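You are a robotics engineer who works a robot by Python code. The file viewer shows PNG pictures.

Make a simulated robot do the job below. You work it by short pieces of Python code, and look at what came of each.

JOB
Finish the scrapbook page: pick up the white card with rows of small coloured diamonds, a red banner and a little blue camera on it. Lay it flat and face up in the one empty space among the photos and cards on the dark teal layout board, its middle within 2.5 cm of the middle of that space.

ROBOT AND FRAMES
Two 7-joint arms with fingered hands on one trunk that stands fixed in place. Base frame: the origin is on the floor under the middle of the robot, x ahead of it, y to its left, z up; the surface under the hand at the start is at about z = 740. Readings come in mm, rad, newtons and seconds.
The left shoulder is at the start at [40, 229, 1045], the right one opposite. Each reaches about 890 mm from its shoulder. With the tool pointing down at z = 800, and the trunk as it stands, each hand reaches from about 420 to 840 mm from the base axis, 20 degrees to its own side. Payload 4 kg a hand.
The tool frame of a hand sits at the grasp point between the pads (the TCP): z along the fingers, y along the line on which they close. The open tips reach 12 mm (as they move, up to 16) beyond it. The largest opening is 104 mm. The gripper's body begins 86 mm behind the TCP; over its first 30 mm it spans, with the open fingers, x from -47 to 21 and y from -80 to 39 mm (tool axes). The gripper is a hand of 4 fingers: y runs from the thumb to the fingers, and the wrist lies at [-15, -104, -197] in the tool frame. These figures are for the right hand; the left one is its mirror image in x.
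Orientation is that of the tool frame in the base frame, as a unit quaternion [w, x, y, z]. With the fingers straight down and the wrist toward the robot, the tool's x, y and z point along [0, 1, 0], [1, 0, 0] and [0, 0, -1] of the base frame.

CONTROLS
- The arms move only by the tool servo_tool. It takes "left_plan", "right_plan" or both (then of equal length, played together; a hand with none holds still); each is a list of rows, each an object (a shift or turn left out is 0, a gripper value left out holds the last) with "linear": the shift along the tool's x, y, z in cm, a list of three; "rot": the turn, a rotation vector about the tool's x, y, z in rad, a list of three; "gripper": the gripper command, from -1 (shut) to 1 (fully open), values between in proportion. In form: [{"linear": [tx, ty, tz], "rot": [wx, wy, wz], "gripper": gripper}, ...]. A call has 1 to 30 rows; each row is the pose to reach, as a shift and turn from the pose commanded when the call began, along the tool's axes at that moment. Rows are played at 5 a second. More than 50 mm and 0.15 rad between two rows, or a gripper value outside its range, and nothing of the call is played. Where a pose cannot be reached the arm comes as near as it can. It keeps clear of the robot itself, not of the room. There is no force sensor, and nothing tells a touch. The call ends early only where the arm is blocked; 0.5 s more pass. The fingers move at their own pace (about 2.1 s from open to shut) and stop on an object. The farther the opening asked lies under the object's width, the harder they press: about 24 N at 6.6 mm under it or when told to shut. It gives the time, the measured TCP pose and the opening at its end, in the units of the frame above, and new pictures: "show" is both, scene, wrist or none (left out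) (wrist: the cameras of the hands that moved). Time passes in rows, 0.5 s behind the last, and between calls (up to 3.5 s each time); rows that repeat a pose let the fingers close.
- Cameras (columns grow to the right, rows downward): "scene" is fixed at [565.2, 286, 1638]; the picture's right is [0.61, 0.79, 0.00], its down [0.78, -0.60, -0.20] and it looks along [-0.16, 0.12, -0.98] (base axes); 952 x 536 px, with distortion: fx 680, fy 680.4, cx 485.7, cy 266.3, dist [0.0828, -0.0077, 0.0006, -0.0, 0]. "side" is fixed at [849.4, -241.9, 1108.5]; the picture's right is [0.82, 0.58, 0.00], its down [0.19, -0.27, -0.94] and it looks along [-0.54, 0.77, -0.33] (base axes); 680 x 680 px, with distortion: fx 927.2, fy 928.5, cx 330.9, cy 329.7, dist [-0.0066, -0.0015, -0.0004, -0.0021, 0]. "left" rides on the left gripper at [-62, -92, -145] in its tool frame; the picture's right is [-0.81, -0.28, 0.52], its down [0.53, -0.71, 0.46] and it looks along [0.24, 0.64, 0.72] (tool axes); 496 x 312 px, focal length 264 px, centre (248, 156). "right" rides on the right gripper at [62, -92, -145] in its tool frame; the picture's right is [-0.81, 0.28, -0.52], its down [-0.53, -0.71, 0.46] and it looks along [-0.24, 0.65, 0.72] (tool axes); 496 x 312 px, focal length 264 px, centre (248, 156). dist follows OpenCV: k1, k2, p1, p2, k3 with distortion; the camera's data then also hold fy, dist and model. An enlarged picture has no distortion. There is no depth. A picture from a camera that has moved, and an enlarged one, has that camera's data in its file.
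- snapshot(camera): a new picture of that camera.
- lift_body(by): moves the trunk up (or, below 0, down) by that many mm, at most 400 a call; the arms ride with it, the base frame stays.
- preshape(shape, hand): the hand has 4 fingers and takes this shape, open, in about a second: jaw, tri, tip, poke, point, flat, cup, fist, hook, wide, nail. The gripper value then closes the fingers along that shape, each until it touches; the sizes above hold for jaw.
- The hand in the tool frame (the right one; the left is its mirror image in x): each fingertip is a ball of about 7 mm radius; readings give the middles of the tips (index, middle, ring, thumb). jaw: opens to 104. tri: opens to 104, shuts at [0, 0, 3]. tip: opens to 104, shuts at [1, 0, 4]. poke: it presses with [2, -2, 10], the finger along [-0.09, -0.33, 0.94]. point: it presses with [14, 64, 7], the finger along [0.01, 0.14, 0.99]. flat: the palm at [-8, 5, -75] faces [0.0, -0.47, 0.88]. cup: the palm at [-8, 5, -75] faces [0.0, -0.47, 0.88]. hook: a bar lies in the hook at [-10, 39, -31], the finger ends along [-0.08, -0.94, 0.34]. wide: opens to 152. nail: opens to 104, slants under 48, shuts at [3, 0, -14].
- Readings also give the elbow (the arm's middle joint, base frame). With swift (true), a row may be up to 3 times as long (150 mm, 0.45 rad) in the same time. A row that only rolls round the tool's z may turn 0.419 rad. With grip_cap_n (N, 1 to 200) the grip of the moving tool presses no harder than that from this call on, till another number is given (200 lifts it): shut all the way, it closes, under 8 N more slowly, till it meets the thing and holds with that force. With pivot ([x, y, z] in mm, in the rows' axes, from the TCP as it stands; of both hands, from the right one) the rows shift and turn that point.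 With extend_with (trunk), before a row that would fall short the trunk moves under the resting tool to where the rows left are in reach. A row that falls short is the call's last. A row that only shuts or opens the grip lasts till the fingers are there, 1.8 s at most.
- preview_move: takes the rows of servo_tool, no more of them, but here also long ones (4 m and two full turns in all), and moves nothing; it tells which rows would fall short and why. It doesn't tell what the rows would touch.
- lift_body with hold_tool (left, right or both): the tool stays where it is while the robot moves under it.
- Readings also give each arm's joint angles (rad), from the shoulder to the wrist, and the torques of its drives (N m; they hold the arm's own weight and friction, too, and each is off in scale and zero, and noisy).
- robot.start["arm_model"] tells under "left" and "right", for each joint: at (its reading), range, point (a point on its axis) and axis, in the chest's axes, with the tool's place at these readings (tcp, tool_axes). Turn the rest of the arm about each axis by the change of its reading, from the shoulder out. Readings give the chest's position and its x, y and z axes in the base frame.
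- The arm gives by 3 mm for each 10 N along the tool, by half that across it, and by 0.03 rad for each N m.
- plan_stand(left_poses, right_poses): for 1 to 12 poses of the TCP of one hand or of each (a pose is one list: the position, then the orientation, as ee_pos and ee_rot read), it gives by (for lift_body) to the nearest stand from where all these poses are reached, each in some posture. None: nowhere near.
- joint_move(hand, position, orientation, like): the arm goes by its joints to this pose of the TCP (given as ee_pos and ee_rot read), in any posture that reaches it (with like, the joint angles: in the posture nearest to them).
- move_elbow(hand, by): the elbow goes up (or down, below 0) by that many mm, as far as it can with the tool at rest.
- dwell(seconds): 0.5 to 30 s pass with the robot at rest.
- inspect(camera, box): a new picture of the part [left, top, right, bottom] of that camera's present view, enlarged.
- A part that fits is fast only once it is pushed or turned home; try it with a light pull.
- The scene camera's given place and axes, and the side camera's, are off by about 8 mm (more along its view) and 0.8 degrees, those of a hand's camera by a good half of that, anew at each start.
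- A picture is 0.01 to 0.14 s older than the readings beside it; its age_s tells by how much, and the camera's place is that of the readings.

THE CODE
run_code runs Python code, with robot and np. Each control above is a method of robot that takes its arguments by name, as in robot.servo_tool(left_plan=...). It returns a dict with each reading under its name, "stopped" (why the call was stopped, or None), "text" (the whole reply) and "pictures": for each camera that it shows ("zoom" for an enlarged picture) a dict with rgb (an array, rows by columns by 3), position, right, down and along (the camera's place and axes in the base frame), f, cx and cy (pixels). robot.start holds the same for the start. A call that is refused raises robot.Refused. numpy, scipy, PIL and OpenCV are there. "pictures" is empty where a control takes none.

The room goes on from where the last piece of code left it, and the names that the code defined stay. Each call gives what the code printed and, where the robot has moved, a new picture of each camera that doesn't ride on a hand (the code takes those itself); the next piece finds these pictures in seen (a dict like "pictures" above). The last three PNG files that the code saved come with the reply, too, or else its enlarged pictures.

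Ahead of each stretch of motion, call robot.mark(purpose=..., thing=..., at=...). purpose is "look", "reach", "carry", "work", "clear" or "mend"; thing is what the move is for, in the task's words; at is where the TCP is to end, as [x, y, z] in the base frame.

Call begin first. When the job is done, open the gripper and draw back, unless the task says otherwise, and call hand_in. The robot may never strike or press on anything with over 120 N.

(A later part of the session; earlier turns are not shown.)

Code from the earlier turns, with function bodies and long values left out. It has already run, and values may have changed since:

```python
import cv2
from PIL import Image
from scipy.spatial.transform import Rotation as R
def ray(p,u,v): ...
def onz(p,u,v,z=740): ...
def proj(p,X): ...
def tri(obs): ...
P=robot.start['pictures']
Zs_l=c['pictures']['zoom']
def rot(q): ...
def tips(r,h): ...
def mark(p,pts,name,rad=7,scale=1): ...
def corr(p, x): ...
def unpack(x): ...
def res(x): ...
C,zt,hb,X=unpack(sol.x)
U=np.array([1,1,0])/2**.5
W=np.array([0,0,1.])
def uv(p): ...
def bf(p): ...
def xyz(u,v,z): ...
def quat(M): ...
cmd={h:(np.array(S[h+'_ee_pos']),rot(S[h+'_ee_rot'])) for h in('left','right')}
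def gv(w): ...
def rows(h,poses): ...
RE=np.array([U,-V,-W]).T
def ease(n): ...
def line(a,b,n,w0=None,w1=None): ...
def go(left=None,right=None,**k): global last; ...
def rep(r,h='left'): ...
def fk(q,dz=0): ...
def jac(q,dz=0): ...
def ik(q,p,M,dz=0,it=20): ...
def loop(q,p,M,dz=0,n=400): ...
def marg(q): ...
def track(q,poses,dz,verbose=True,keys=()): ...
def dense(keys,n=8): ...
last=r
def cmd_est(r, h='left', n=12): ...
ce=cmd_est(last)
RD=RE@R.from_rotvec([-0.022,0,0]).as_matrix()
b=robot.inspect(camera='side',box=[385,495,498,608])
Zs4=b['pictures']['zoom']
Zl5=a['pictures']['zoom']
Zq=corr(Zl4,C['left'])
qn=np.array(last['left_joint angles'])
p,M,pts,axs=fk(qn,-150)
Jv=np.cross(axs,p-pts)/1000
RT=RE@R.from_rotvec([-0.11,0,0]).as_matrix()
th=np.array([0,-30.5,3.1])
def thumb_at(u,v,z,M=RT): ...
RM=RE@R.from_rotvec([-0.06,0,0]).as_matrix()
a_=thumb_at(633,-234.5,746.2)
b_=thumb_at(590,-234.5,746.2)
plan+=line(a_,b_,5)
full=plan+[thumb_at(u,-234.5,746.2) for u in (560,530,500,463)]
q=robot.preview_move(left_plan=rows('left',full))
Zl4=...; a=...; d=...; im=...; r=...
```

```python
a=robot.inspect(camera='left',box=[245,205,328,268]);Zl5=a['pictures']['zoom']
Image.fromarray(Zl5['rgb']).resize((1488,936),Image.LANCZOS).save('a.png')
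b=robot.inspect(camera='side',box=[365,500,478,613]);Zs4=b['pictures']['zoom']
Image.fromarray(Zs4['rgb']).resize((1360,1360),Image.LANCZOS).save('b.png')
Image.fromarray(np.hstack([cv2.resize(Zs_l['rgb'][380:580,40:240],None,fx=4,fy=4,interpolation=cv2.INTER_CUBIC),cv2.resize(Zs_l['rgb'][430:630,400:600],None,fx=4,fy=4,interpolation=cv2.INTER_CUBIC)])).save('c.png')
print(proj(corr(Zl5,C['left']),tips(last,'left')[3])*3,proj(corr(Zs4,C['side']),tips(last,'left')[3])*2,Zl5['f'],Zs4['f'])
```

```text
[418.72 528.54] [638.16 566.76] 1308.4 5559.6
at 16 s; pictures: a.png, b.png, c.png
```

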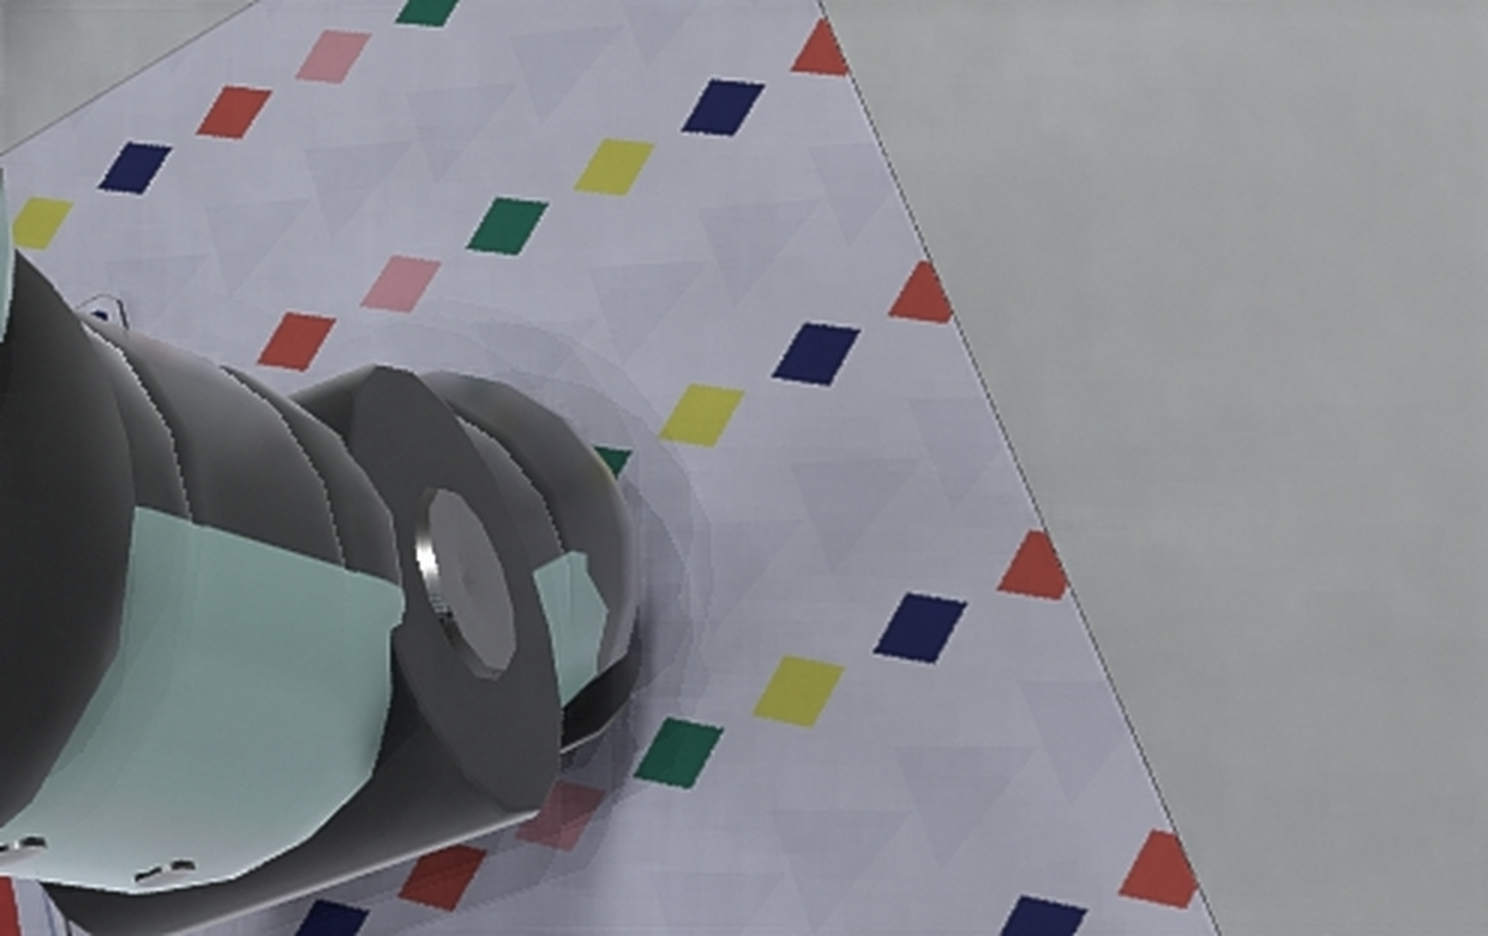

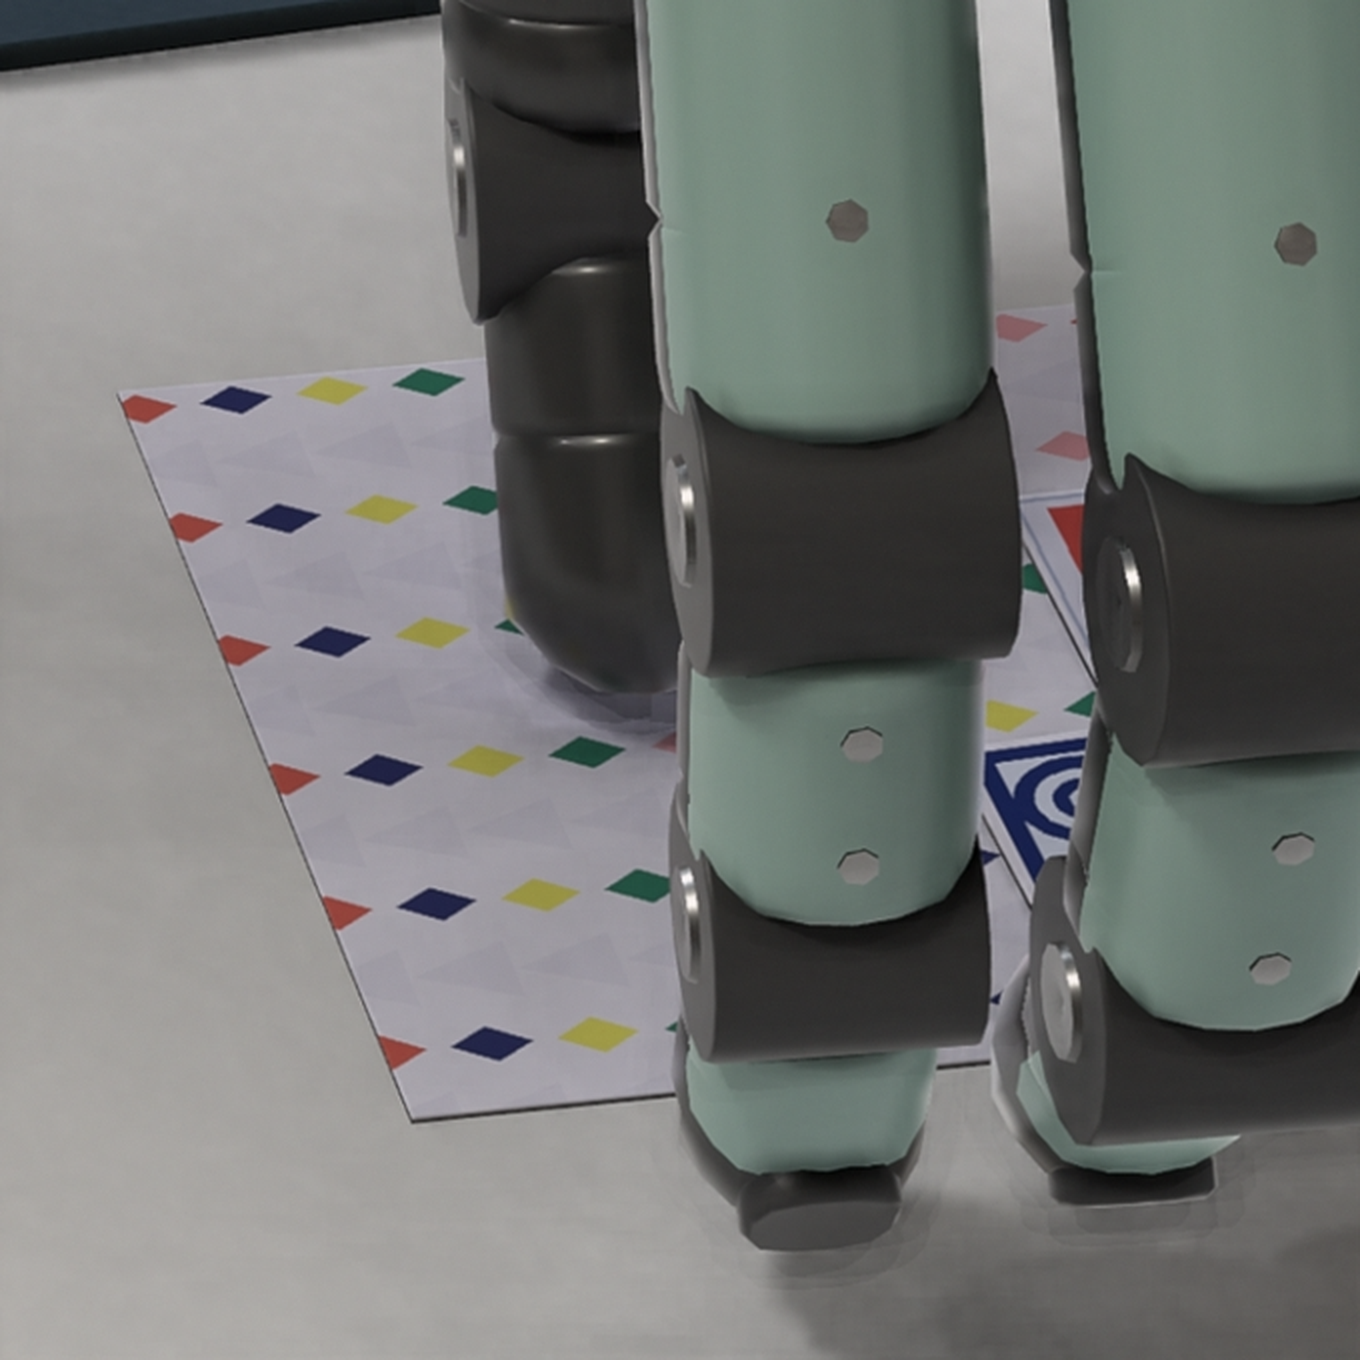

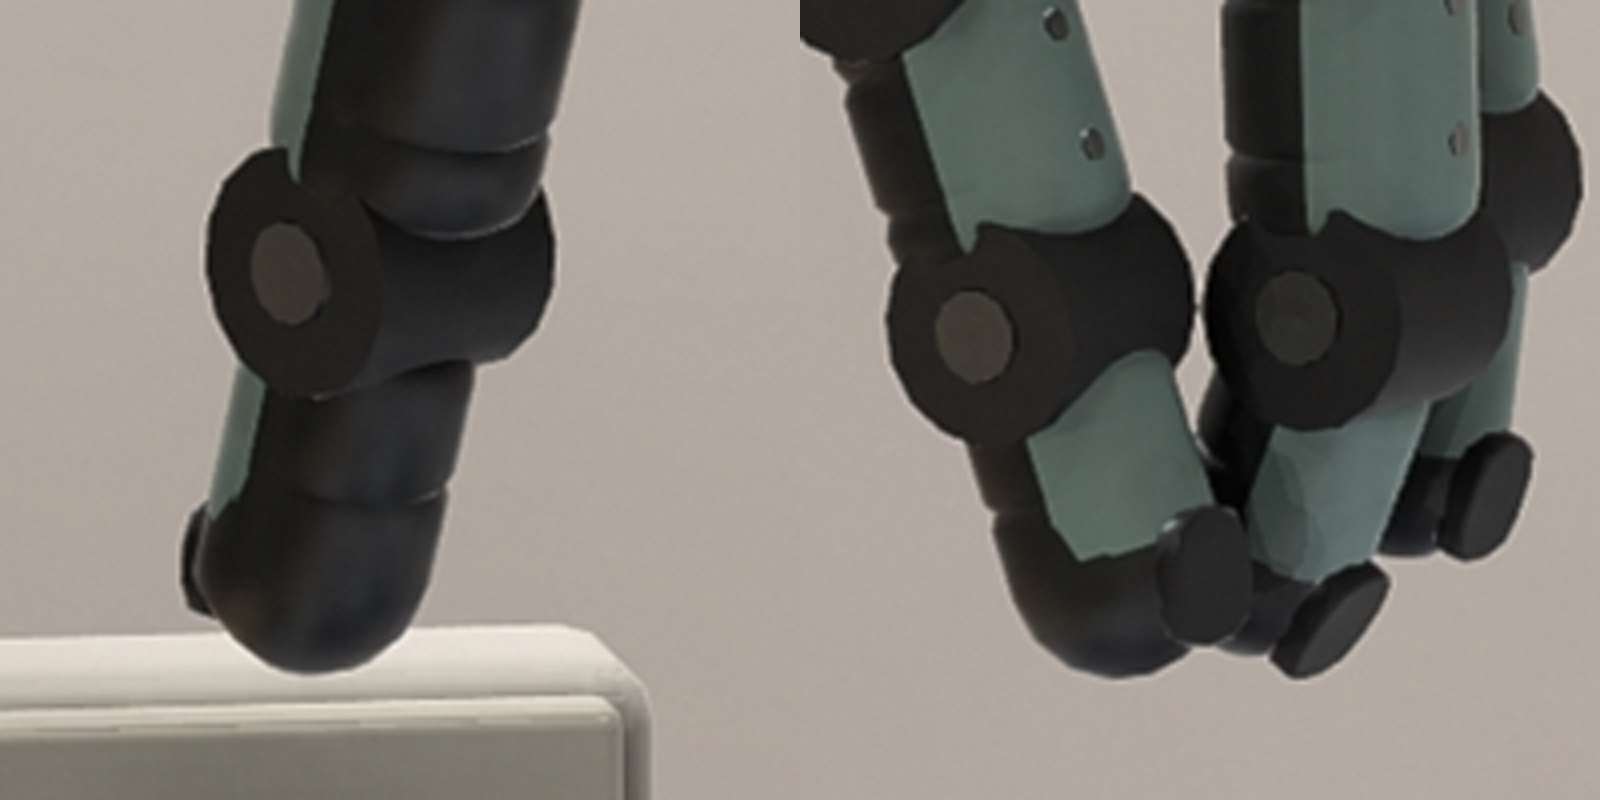

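```python
def totool(r,Xw,h='left'): return rot(r[h+'_ee_rot']).T@(Xw-np.array(r[h+'_ee_pos']))
def onx(p,r,u,v,x):
    M=rot(r['left_ee_rot']);o=totool(r,p['position']);d=M.T@ray(p,u,v);return o+d*(x-o[0])/d[0]
Zq=corr(Zl5,C['left'])
for x in(-8,-9,-10): print('IP',onx(Zq,last,468/3,585/3,x))
print('IP tri',totool(last,tri([(Zq,468/3,585/3),(corr(Zs4,C['side']),457/2,180/2)])[0]),tri([(Zq,468/3,585/3),(corr(Zs4,C['side']),457/2,180/2)])[1])
for x in(-3,-4): print('nail',onx(Zq,last,632/3,665/3,x),onx(Zq,last,570/3,735/3,x))
Zsq=corr(Zs4,C['side'])
print('card',[uv(onz(Zsq,*a,zt+.4)) for a in[(118/2,392/2),(412/2,1119/2)]])
data=[([-0.318,1.105,1.129,2.152,1.408,-1.794,0.155],[2.76,16.08,5.58,0.25,0.03,0.59,0.05]),
([-0.319,1.105,1.129,2.152,1.407,-1.796,0.155],[3.22,16.51,5.19,0.07,0.01,0.6,0.03]),
([-1.108,2.323,0.698,1.482,2.395,-0.525,-0.665],[18.73,4.02,7.08,-3.38,0.28,0.49,0.11]),
([-1.124,2.428,0.51,1.438,2.794,-0.403,-0.997],[18.77,4.51,6.52,-4.04,0.26,0.35,0.1]),
([-1.105,2.417,0.525,1.449,2.731,-0.421,-0.935],[18.86,5.09,6.38,-4.49,0.44,0.23,0.02]),
([-0.789,2.452,0.466,1.449,2.738,-0.663,-0.799],[17.15,6.09,6.21,-5.31,0.39,0.43,0.04])]
con=[([-0.853,2.384,0.562,1.459,2.625,-0.639,-0.75],[15.43,6.77,5.39,-4.38,0.28,0.18,0.05]),
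([-0.81,2.332,0.618,1.648,2.384,-0.595,-0.49],[13.63,6.11,6.28,-2.84,0.41,0.21,0.08]),
([-0.946,2.325,0.749,1.494,2.445,-0.607,-0.614],[14.59,6.62,5.37,-3.41,0.16,0.24,0.04]),
([-0.846,2.335,0.661,1.667,2.379,-0.501,-0.478],[12.57,6.67,5.54,-2.37,0.39,-0.1,0.08])]
def greg(q):
    p,M,pts,axs=fk(np.array(q));cols=[]
    for pt,n in((pts[2],3),(pts[3],3),(pts[4],4),(pts[5],5),(pts[6],6),(p,7)):
        t=np.cross(axs,pt-pts)@W*9.81/1000;t[n:]=0;cols.append(t)
    return np.hstack([np.array(cols).T,np.eye(7)])
sg=np.array([.4,.4,.3,.3,.08,.08,.04])
def fitg():
    A=np.vstack([greg(q)/sg[:,None] for q,t in data]+[np.hstack([np.zeros((7,6)),np.diag(1/sg)])]);y=np.concatenate([np.array(t)/sg for q,t in data]+[np.zeros(7)])
    return np.linalg.lstsq(A,y,rcond=None)[0]
gm=fitg();print(gm)
def force(q,t):
    p,M,pts,axs=fk(np.array(q));Jv=np.cross(axs,p-pts)/1000;e=np.array(t)-greg(q)@gm
    F=np.linalg.lstsq(-Jv/sg[:,None],e/sg,rcond=None)[0];return uv(F)
for q,t in data+con: print(force(q,t),np.array(t)-greg(q)@gm)
```

```text
IP [ -8.   -37.91 -10.93]
IP [ -9.   -38.99 -13.49]
IP [-10.   -40.07 -16.06]
IP tri [ -9.53 -40.01 -16.16] [np.float64(0.47357535088220615), np.float64(0.47357535088217545)]
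nail [ -3.   -32.77  17.83] [ -3.   -38.13   7.31]
nail [ -4.   -33.85  14.99] [ -4.   -39.11   4.65]
card [array([ 567.82, -199.34,  741.76]), array([ 567.15, -273.94,  741.76])]
[ 2.16  1.52  1.55  1.11 -0.    0.6  -0.47  0.06  0.   -0.6   0.05  0.    0.  ]
[ 0.18 -0.17 -0.03] [-0.28  0.07  0.1  -0.01  0.02 -0.04 -0.01]
[-0.07 -0.06  0.11] [ 0.19  0.51 -0.3  -0.19 -0.   -0.02 -0.03]
[-0.13 -0.52 -0.63] [ 0.45 -0.71 -0.2   0.1  -0.03  0.04  0.05]
[0.   0.85 0.55] [-0.28  0.24  0.4   0.04 -0.06  0.07  0.04]
[ 0.26  0.09 -0.26] [-0.05  0.62  0.11 -0.43  0.12 -0.09 -0.04]
[-0.32  0.16  0.53] [-0.5  -0.67 -0.11 -0.1  -0.    0.04 -0.02]
[0.02 0.15 3.55] [-2.23  0.05 -1.51  0.29 -0.11 -0.26 -0.01]
[1.27 1.1  4.58] [-2.86 -0.68 -1.12  1.37  0.11 -0.33  0.02]
[-0.24  1.42  5.83] [-3.19  0.67 -2.33  0.55 -0.21 -0.33 -0.02]
[1.87 1.15 6.77] [-4.19  0.41 -2.05  1.72  0.1  -0.73  0.02]
at 16 s; pictures: none, as the robot has not moved
```

```python
Ps=corr(P['side'],C['side'])
print('pen',uv(onz(Ps,392,672,zt+4.5)),uv(onz(Ps,648,645,zt+4.5)))
RT2=RE@R.from_rotvec([-0.13,0,0]).as_matrix()
def thumb_w(u,v,z,w,M=RT2):
    t=np.array([0,-(w/2+7.8),3.3-(w-44)/60*1.2]);return (xyz(u,v,z)-M@t,M,w)
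plan=[thumb_w(591,-236,756,48,RT),thumb_w(600,-236,760,58),thumb_w(613,-235.5,761,68),thumb_w(625,-235.5,760,78),thumb_w(632,-235.5,757,86),thumb_w(634,-235.5,753,86),thumb_w(634,-235.5,749,86),thumb_w(634,-235.5,746.3,86)]
a_=plan[-1];b_=thumb_w(594,-235.5,746.3,86)
full=plan+[thumb_w(u,-235.5,746.3,86) for u in (594,560,530,500,463)]
q=robot.preview_move(left_plan=rows('left',full));print(q['text'])
print([uv(t[0]) for t in plan])
```

```text
pen [ 542.88 -351.77  745.86] [ 699.94 -356.09  745.86]
every row is in reach
left fingertips at the last pose, as now bent (base frame): [[544.0, 99.0, 755.0], [556.0, 112.0, 755.0], [537.0, 154.0, 809.0], [508.0, 144.0, 749.0]]
[array([ 591.  , -267.25,  762.69]), array([ 600.  , -272.1 ,  767.77]), array([ 613.  , -276.58,  769.21]), array([ 625.  , -281.57,  768.66]), array([ 632.  , -285.55,  766.02]), array([ 634.  , -285.55,  762.02]), array([ 634.  , -285.55,  758.02]), array([ 634.  , -285.55,  755.32])]
at 16 s; pictures: scene, side
```

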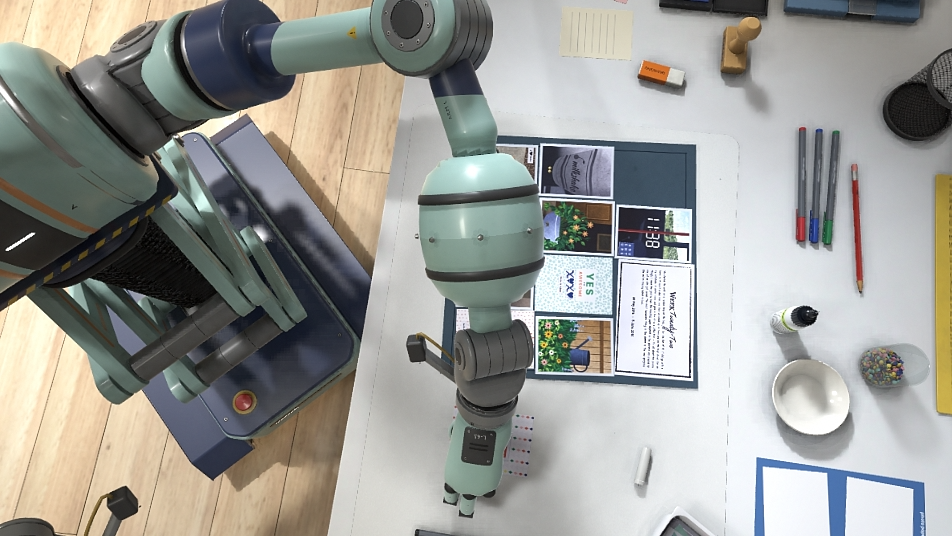

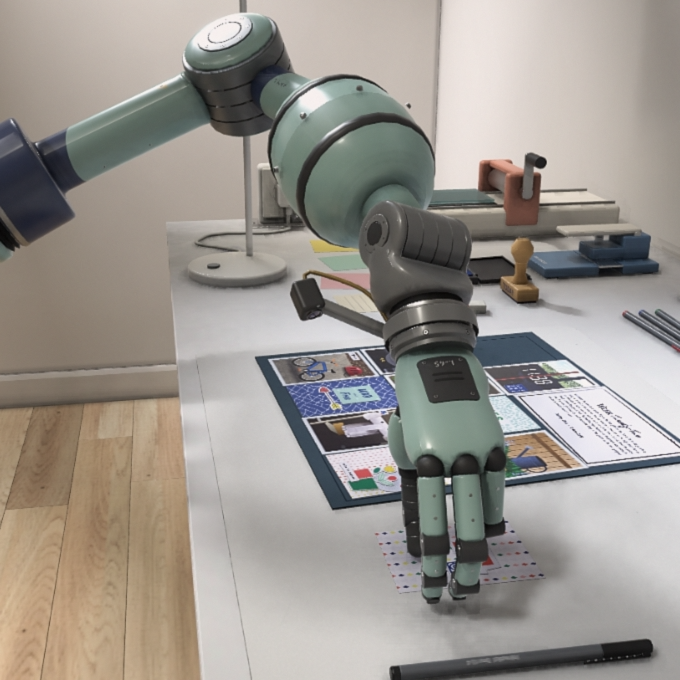

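```python
robot.mark(purpose='mend',thing='white card: set the thumb pad on it, as the nail slipped',at=[float(a) for a in a_[0]])
r=go(left=plan);r0=r
print('F',force(r['left_joint angles'],r['left_joint torques']))
robot.mark(purpose='work',thing='white card: slide it to the table edge to pick it up',at=[float(a) for a in full[-1][0]])
r=go(left=line(a_,b_,5))
print('F',force(r['left_joint angles'],r['left_joint torques']))
a=robot.inspect(camera='left',box=[200,130,480,312]);Zl4=a['pictures']['zoom']
d=np.array(r['left_ee_pos'])-np.array(r0['left_ee_pos'])+xyz(-9.3,1,0);d[2]=0
im=mark(corr(Zl4,C['left']),[X[n]+d for n in 'ABCD']+list(tips(r,'left')),None,rad=1,scale=2);Image.fromarray(im).save('a.png')
```

```text
stopped None t 18.5
tcp uv [ 634.35 -285.6   759.7 ] err [ 0.35 -0.05  4.38] roterr deg [ 0.25  0.01 -0.27] w 86.2
tips tool [[-9.4, 50.1, 4.1], [9.0, 50.5, 4.7], [24.5, -7.0, -54.6], [0.4, -50.9, 3.1]]
tips uv [array([ 625.18, -335.86,  761.91]), array([ 643.58, -336.25,  761.36]), array([ 658.8 , -271.7 ,  812.98]), array([ 634.51, -235.49,  750.25])]
elbow [266.6, 454.9, 1020.2] q [-0.988, 2.358, 0.792, 1.454, 2.44, -0.593, -0.599] tq [15.58, 5.39, 5.06, -3.2, 0.16, 0.03, 0.06] chest [11.4, -0.4, 893.9]
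F [ 0.2  -0.28  5.04]
stopped None t 20.0
tcp uv [ 594.11 -284.54  758.1 ] err [0.11 1.01 2.78] roterr deg [ 0.25  0.   -0.12] w 84.2
tips tool [[-9.4, 50.1, 4.1], [9.0, 50.5, 4.7], [24.5, -7.0, -54.6], [-1.5, -50.5, 3.2]]
tips uv [array([ 584.81, -334.78,  760.31]), array([ 603.21, -335.21,  759.76]), array([ 618.59, -270.71,  811.39]), array([ 592.51, -234.84,  748.6 ])]
elbow [258.3, 457.4, 1038.4] q [-0.894, 2.367, 0.707, 1.616, 2.379, -0.494, -0.468] tq [15.29, 5.83, 5.85, -2.66, 0.39, 0.28, 0.2] chest [11.6, -0.3, 893.9]
F [1.53 1.05 4.16]
at 20 s; pictures: scene, side, a.png
```

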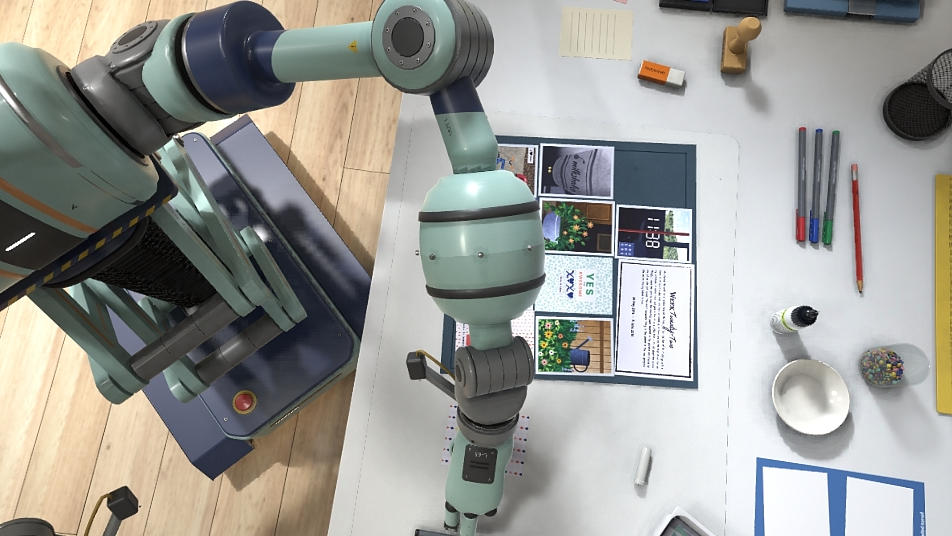

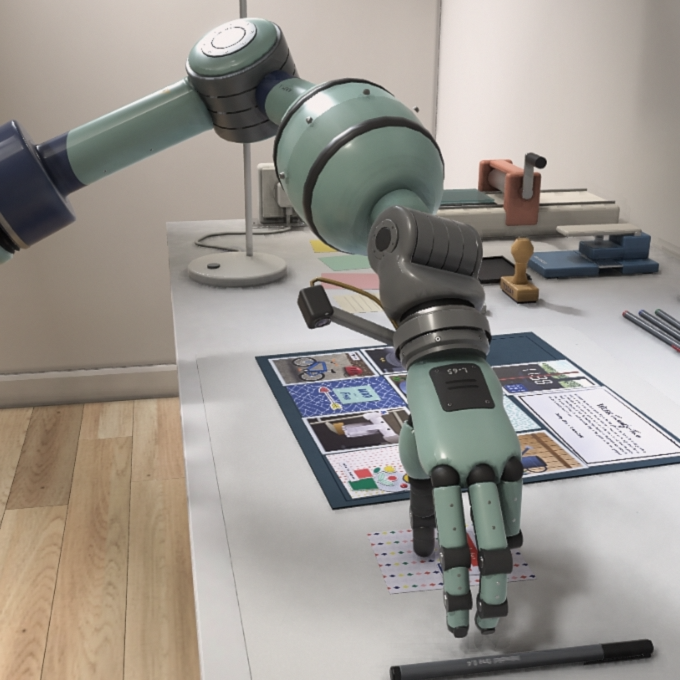

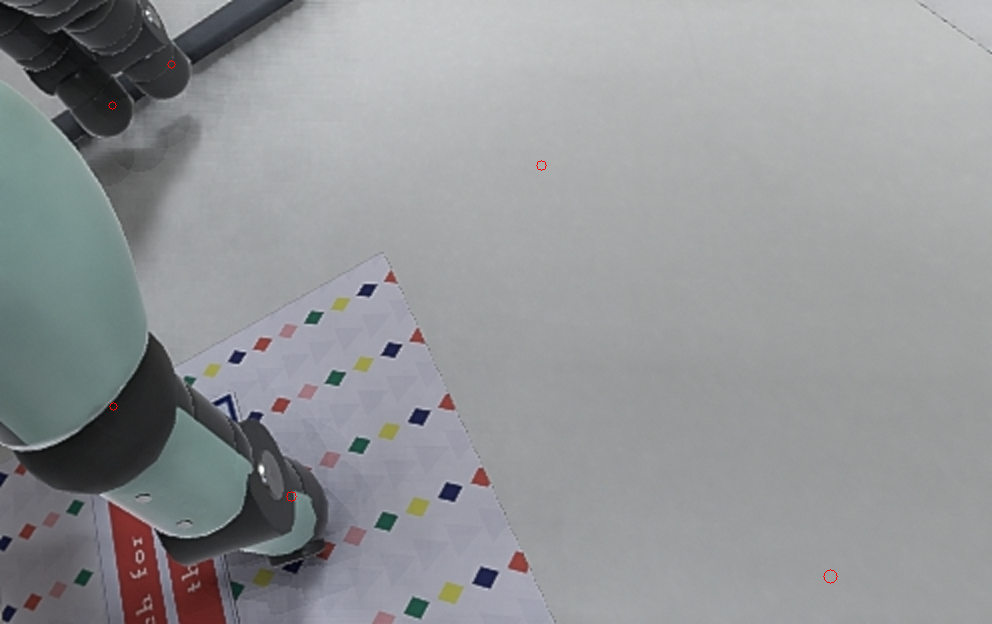

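```python
b=robot.inspect(camera='side',box=[360,495,473,608]);Zs4=b['pictures']['zoom']
Image.fromarray(Zs4['rgb']).resize((1360,1360),Image.LANCZOS).save('b.png')
a=robot.inspect(camera='left',box=[245,232,328,295]);Zl5=a['pictures']['zoom']
Image.fromarray(Zl5['rgb']).resize((1488,936),Image.LANCZOS).save('a.png')
c=robot.inspect(camera='scene',box=[420,395,580,485]);Zc=c['pictures']['zoom']
Image.fromarray(Zc['rgb']).save('c.png')
print(proj(corr(Zl5,C['left']),tips(last,'left')[3])*3,proj(corr(Zs4,C['side']),tips(last,'left')[3])*2,Zl5['f'],Zs4['f'])
```

```text
[648.73 632.42] [731.38 635.62] 1308.4 5559.6
at 20 s; pictures: b.png, a.png, c.png
```

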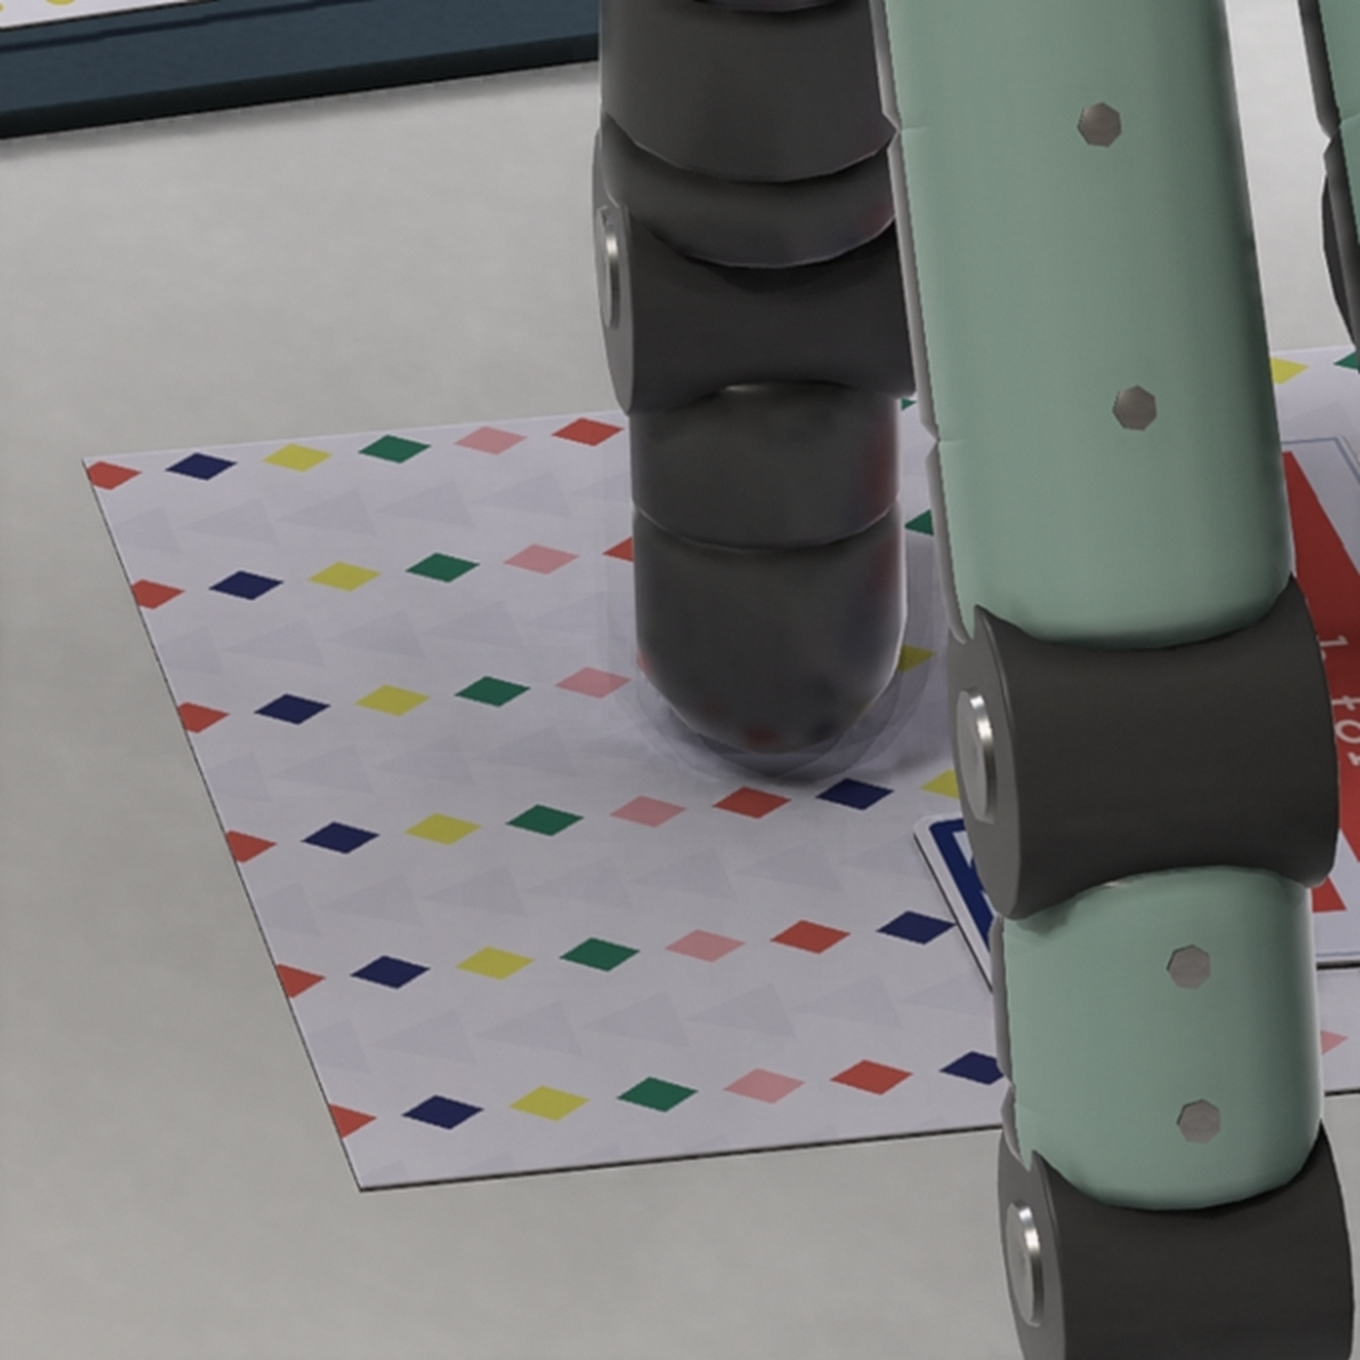

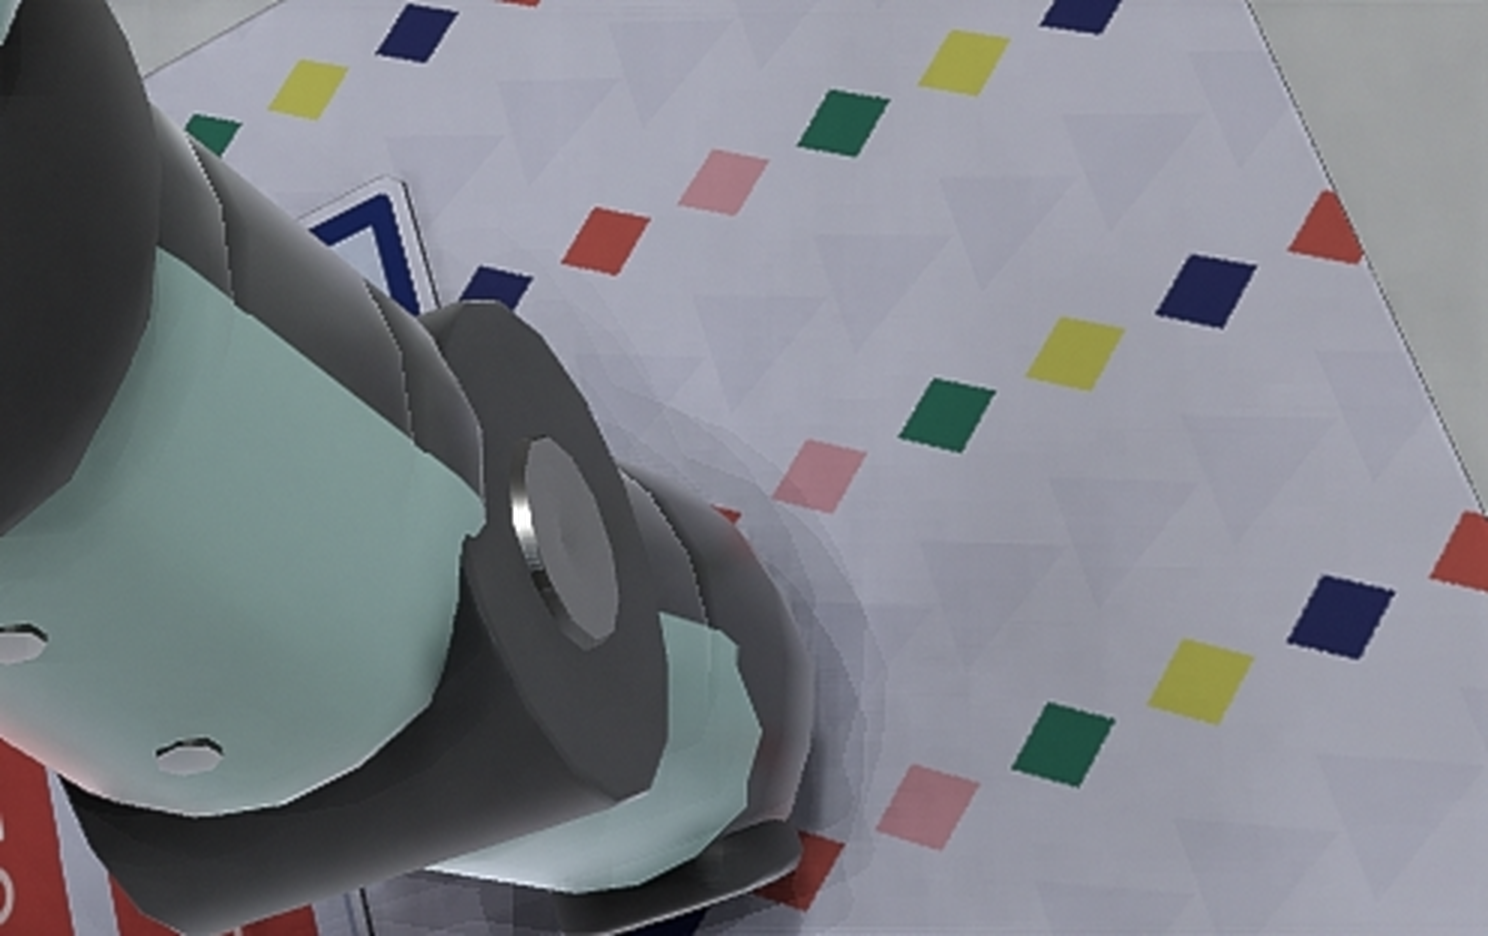

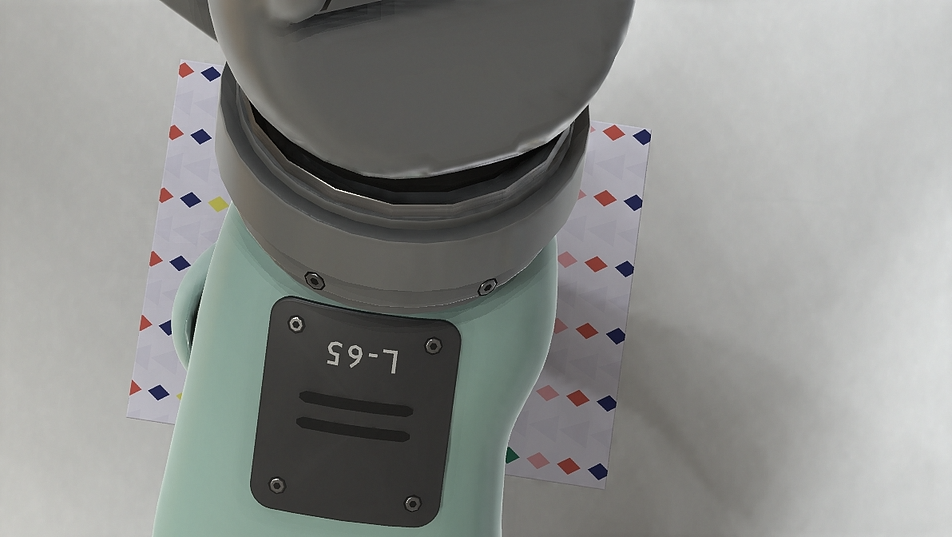

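```python
Zcq=corr(Zc,C['scene'])
K=np.array([uv(onz(Zcq,*a,zt+.4)) for a in[(181,59),(652,128),(605,489),(126,418)]]);print(K)
far=(K[1]+K[2])/2;print(far)
vf=far[1]-0.3;uf=far[0]
plan=[thumb_w(595,-235.5,754,86),thumb_w(608,-236,759,86),thumb_w(632,-236,760,86),thumb_w(656,vf,759,86),thumb_w(uf+7,vf,755,86),thumb_w(uf+8,vf,750,86),thumb_w(uf+8,vf,746.5,86)]
a_=plan[-1];b_=thumb_w(uf-36,vf,746.3,86)
q=robot.preview_move(left_plan=rows('left',plan+[b_]));print(q['text'])
if 'every row is in reach' in q['text']:
    robot.mark(purpose='mend',thing='white card: set the thumb behind its far edge, as it slid over the face',at=[float(a) for a in a_[0]])
    r=go(left=plan);r0=r
    print('F',force(r['left_joint angles'],r['left_joint torques']))
    robot.mark(purpose='work',thing='white card: push it to the table edge to pick it up',at=[float(a) for a in thumb_w(503,vf,749,86)[0]])
    r=go(left=line(a_,b_,7))
    print('F',force(r['left_joint angles'],r['left_joint torques']))
    c=robot.inspect(camera='scene',box=[400,395,560,485]);Zc=c['pictures']['zoom']
    b=robot.inspect(camera='side',box=[320,490,540,640]);Zs4=b['pictures']['zoom']
```

```text
[[ 562.04 -199.13  741.76]
 [ 663.86 -200.15  741.76]
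 [ 662.91 -275.    741.76]
 [ 561.11 -274.05  741.76]]
[ 663.39 -237.57  741.76]
every row is in reach
left fingertips at the last pose, as now bent (base frame): [[676.0, 199.0, 758.0], [689.0, 211.0, 758.0], [655.0, 268.0, 809.0], [611.0, 275.0, 746.0]]
stopped None t 21.8
tcp uv [ 672.25 -286.45  757.8 ] err [0.86 1.48 2.28] roterr deg [ 0.14 -0.04 -0.16] w 85.9
tips tool [[-9.4, 50.1, 4.1], [9.0, 50.5, 4.7], [24.5, -7.0, -54.6], [-0.3, -51.0, 2.6]]
tips uv [array([ 662.99, -336.69,  760.11]), array([ 681.39, -337.11,  759.55]), array([ 696.76, -272.49,  811.04]), array([ 671.8 , -236.19,  748.73])]
elbow [283.7, 452.5, 1001.2] q [-1.089, 2.37, 0.888, 1.276, 2.478, -0.695, -0.705] tq [16.91, 4.5, 5.35, -3.71, 0.09, 0.14, 0.01] chest [11.6, -0.4, 893.9]
F [-0.54 -0.61  4.09]
stopped None t 23.6
tcp uv [ 628.97 -288.57  759.4 ] err [ 1.59 -0.64  4.08] roterr deg [0.31 0.14 0.11] w 86.5
tips tool [[-9.4, 50.1, 4.1], [9.0, 50.5, 4.7], [24.5, -7.0, -54.6], [0.0, -50.1, 3.2]]
tips uv [array([ 619.49, -338.78,  761.53]), array([ 637.89, -339.28,  761.04]), array([ 653.35, -274.88,  812.77]), array([ 629.07, -239.26,  750.  ])]
elbow [269.5, 453.5, 1020.8] q [-0.984, 2.365, 0.785, 1.468, 2.433, -0.578, -0.585] tq [14.47, 5.99, 6.18, -2.5, 0.59, -0.11, 0.14] chest [12.1, -0.3, 894.6]
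F [2.55 1.04 5.36]
at 24 s; pictures: scene, side, 081_zoom.png, 082_zoom.png
```

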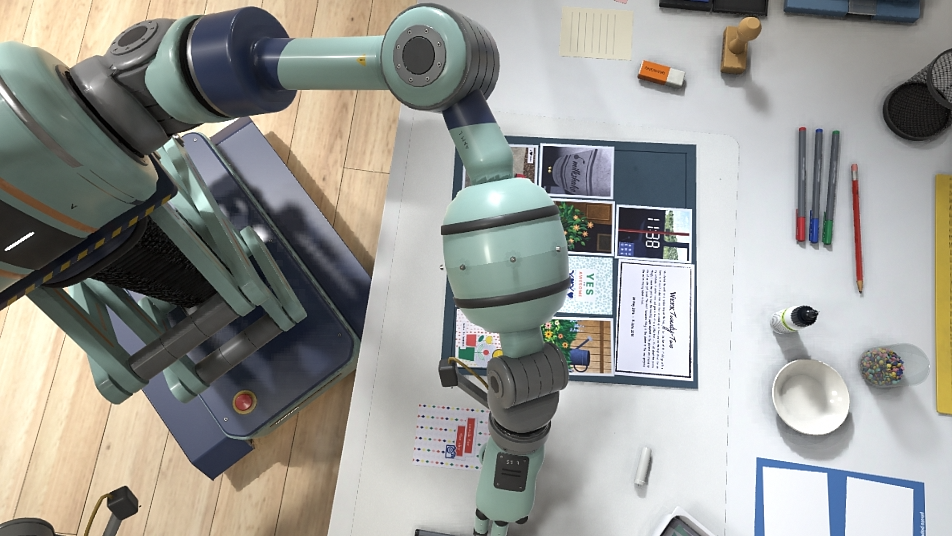

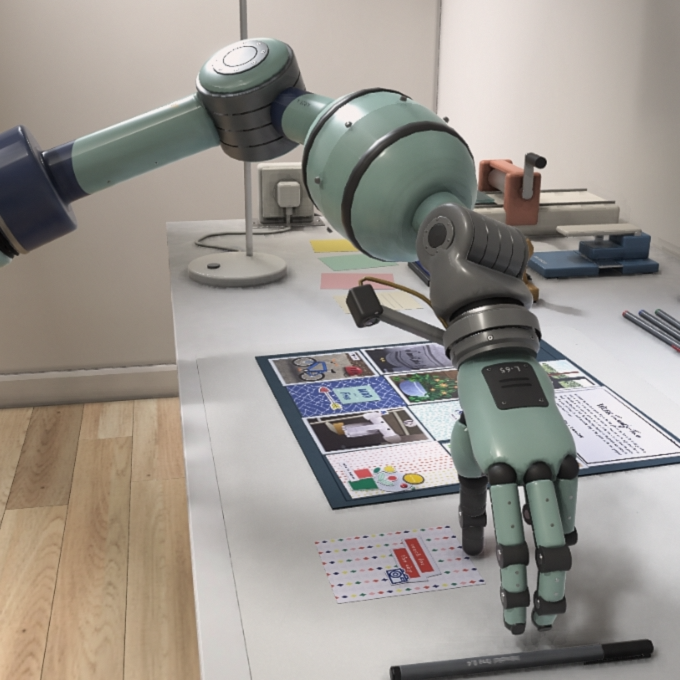

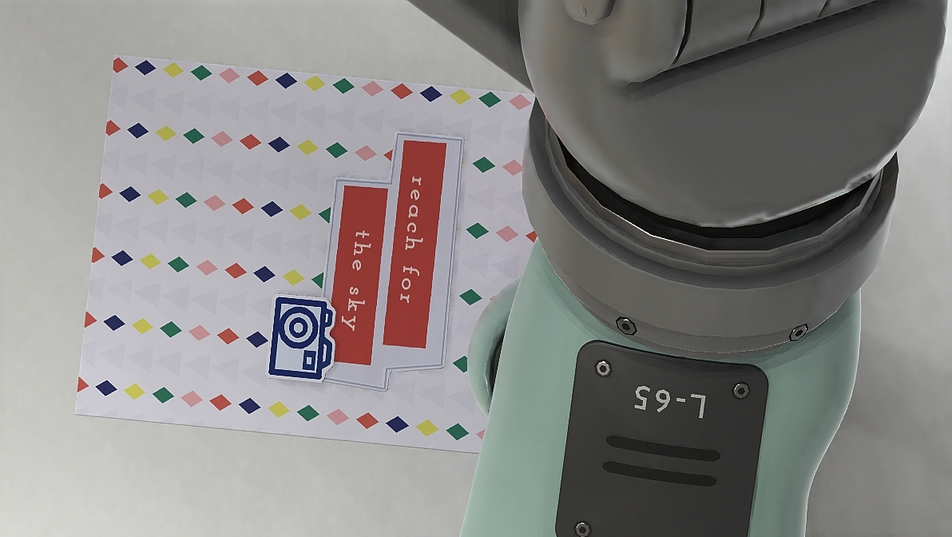

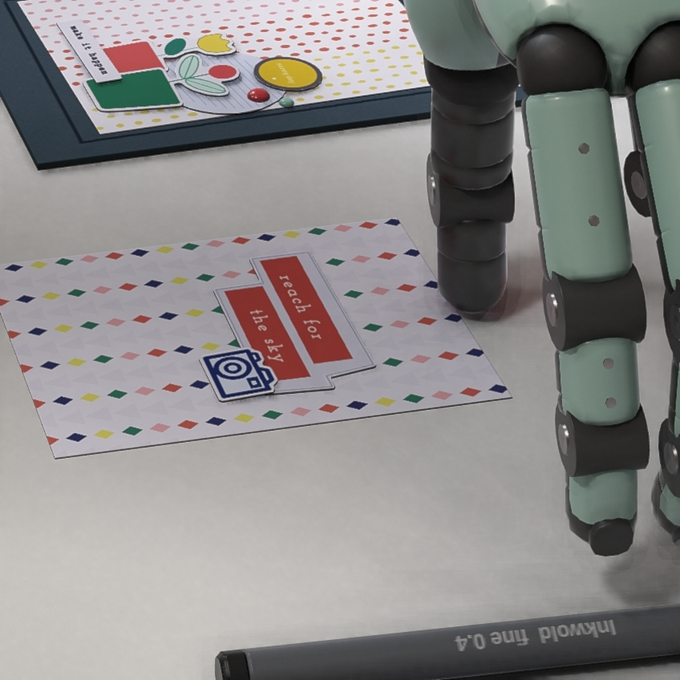

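```python
Zcq=corr(Zc,C['scene']);Zsq=corr(Zs4,C['side'])
K=np.array([uv(onz(Zcq,*a,zt+.4)) for a in[(115,55),(534,95),(479,453),(75,414)]]);print(K)
K2=np.array([uv(onz(Zsq,*a,zt+.4)) for a in[(398,217),(513,398),(56,459)]]);print(K2)
ang=np.arctan2(*(K[2]-K[3])[1::-1]);print(np.degrees(ang),np.degrees(np.arctan2(*(K[1]-K[0])[1::-1])),np.degrees(np.arctan2(*(K2[1]-K2[2])[1::-1])))
near=(K[0]+K[3])/2;ctr=near+50.9*np.array([np.cos(ang),np.sin(ang),0]);print(ctr,near+101.8*np.array([np.cos(ang),np.sin(ang),0]))
```

```text
[[ 522.62 -203.56  741.76]
 [ 612.8  -200.01  741.76]
 [ 610.98 -274.63  741.76]
 [ 525.5  -278.03  741.76]]
[[ 624.49 -199.01  741.76]
 [ 627.08 -274.13  741.76]
 [ 525.43 -278.14  741.76]]
2.2731707439787168 2.250925814464469 2.258829256280522
[ 574.92 -238.77  741.76] [ 625.78 -236.75  741.76]
at 24 s; pictures: none, as the robot has not moved
```

```python
RT3=RE@R.from_rotvec([-0.17,0,0]).as_matrix()
b_=thumb_w(565,-245.5,746.5,86,RT3)
L=line(cmd['left'],b_,8)
q=robot.preview_move(left_plan=rows('left',L+[thumb_w(502,-252,746.5,86,RT3)]));print(q['text'])
if 'every row is in reach' in q['text']:
    r=go(left=L)
    print('F',force(r['left_joint angles'],r['left_joint torques']))
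    b=robot.inspect(camera='side',box=[220,490,440,650]);Zs4=b['pictures']['zoom']
```

```text
every row is in reach
left fingertips at the last pose, as now bent (base frame): [[597.0, 100.0, 762.0], [610.0, 113.0, 762.0], [575.0, 171.0, 811.0], [533.0, 176.0, 746.0]]
stopped None t 25.6
tcp uv [ 566.25 -295.57  760.2 ] err [ 1.25 -0.42  2.68] roterr deg [ 0.43 -0.02  0.16] w 85.3
tips tool [[-9.4, 50.1, 4.1], [9.0, 50.5, 4.7], [24.5, -7.0, -54.6], [0.9, -52.6, 3.4]]
tips uv [array([ 556.71, -345.65,  764.26]), array([ 575.11, -346.19,  763.74]), array([ 590.79, -279.89,  812.95]), array([ 567.29, -244.22,  748.33])]
elbow [254.9, 449.8, 1052.7] q [-0.855, 2.389, 0.668, 1.707, 2.354, -0.389, -0.396] tq [14.9, 5.83, 6.57, -2.84, 0.48, 0.29, 0.17] chest [12.2, -0.3, 894.6]
F [2.16 0.86 3.36]
at 26 s; pictures: scene, side, 086_zoom.png
```

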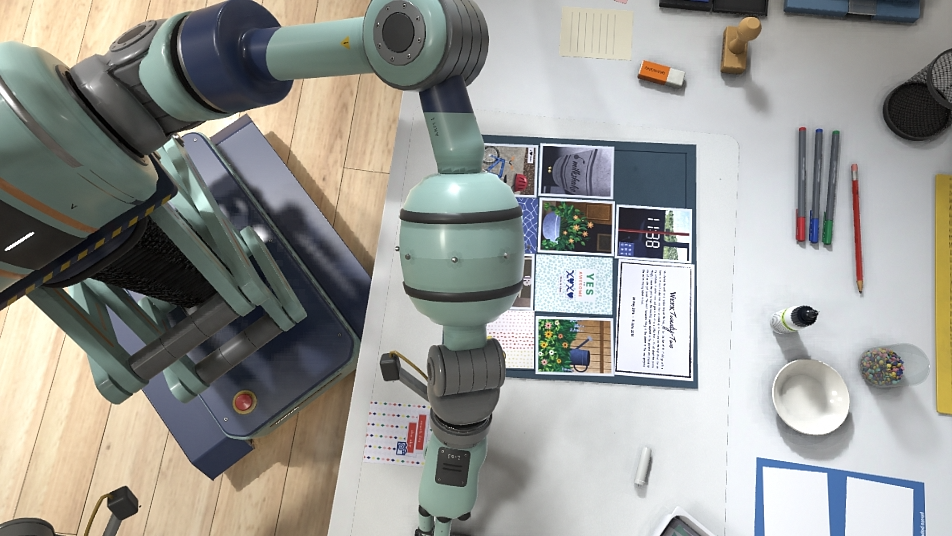

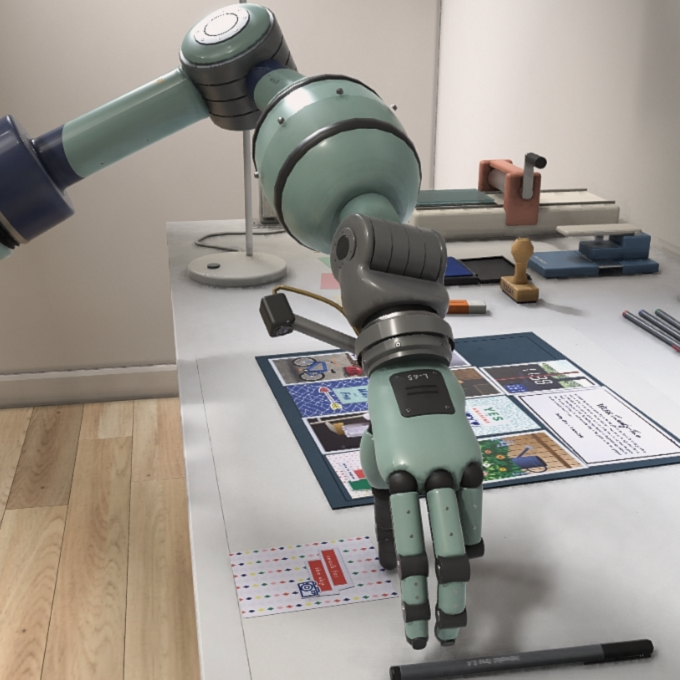

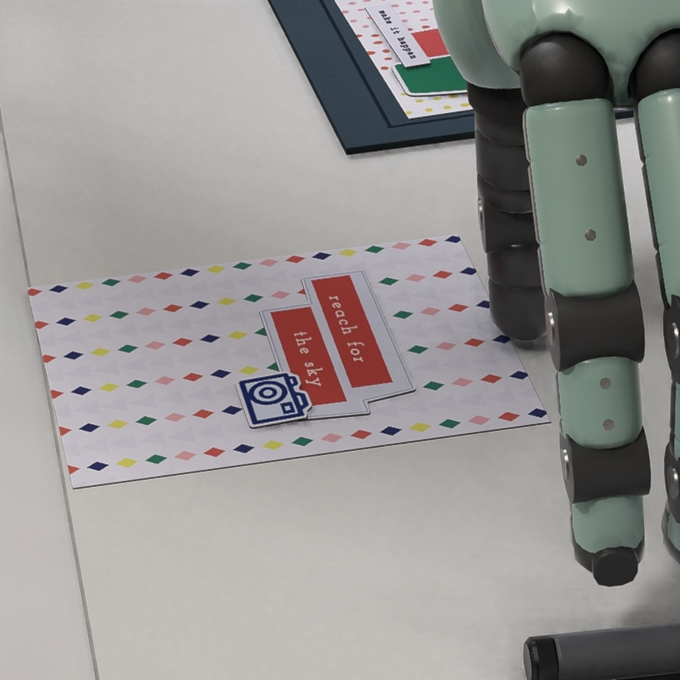

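```python
def cardpose(Z,pts,z=None):
    K=np.array([uv(onz(Z,*a,zt+.4 if z is None else z)) for a in pts]);print(K)
    d=(K[1]-K[0]+K[2]-K[3]);print('centre',K.mean(0),'angle',np.degrees(np.arctan2(d[1],d[0])),'far mid',(K[1]+K[2])/2)
    return K
K=cardpose(corr(Zs4,C['side']),[(28,288),(457,235),(551,423),(72,488)])
```

```text
[[ 460.8  -207.84  741.76]
 [ 561.97 -203.    741.76]
 [ 565.65 -277.79  741.76]
 [ 463.91 -282.1   741.76]]
centre [ 513.08 -242.68  741.76] angle 2.582733261085071 far mid [ 563.81 -240.39  741.76]
at 26 s; pictures: none, as the robot has not moved
```

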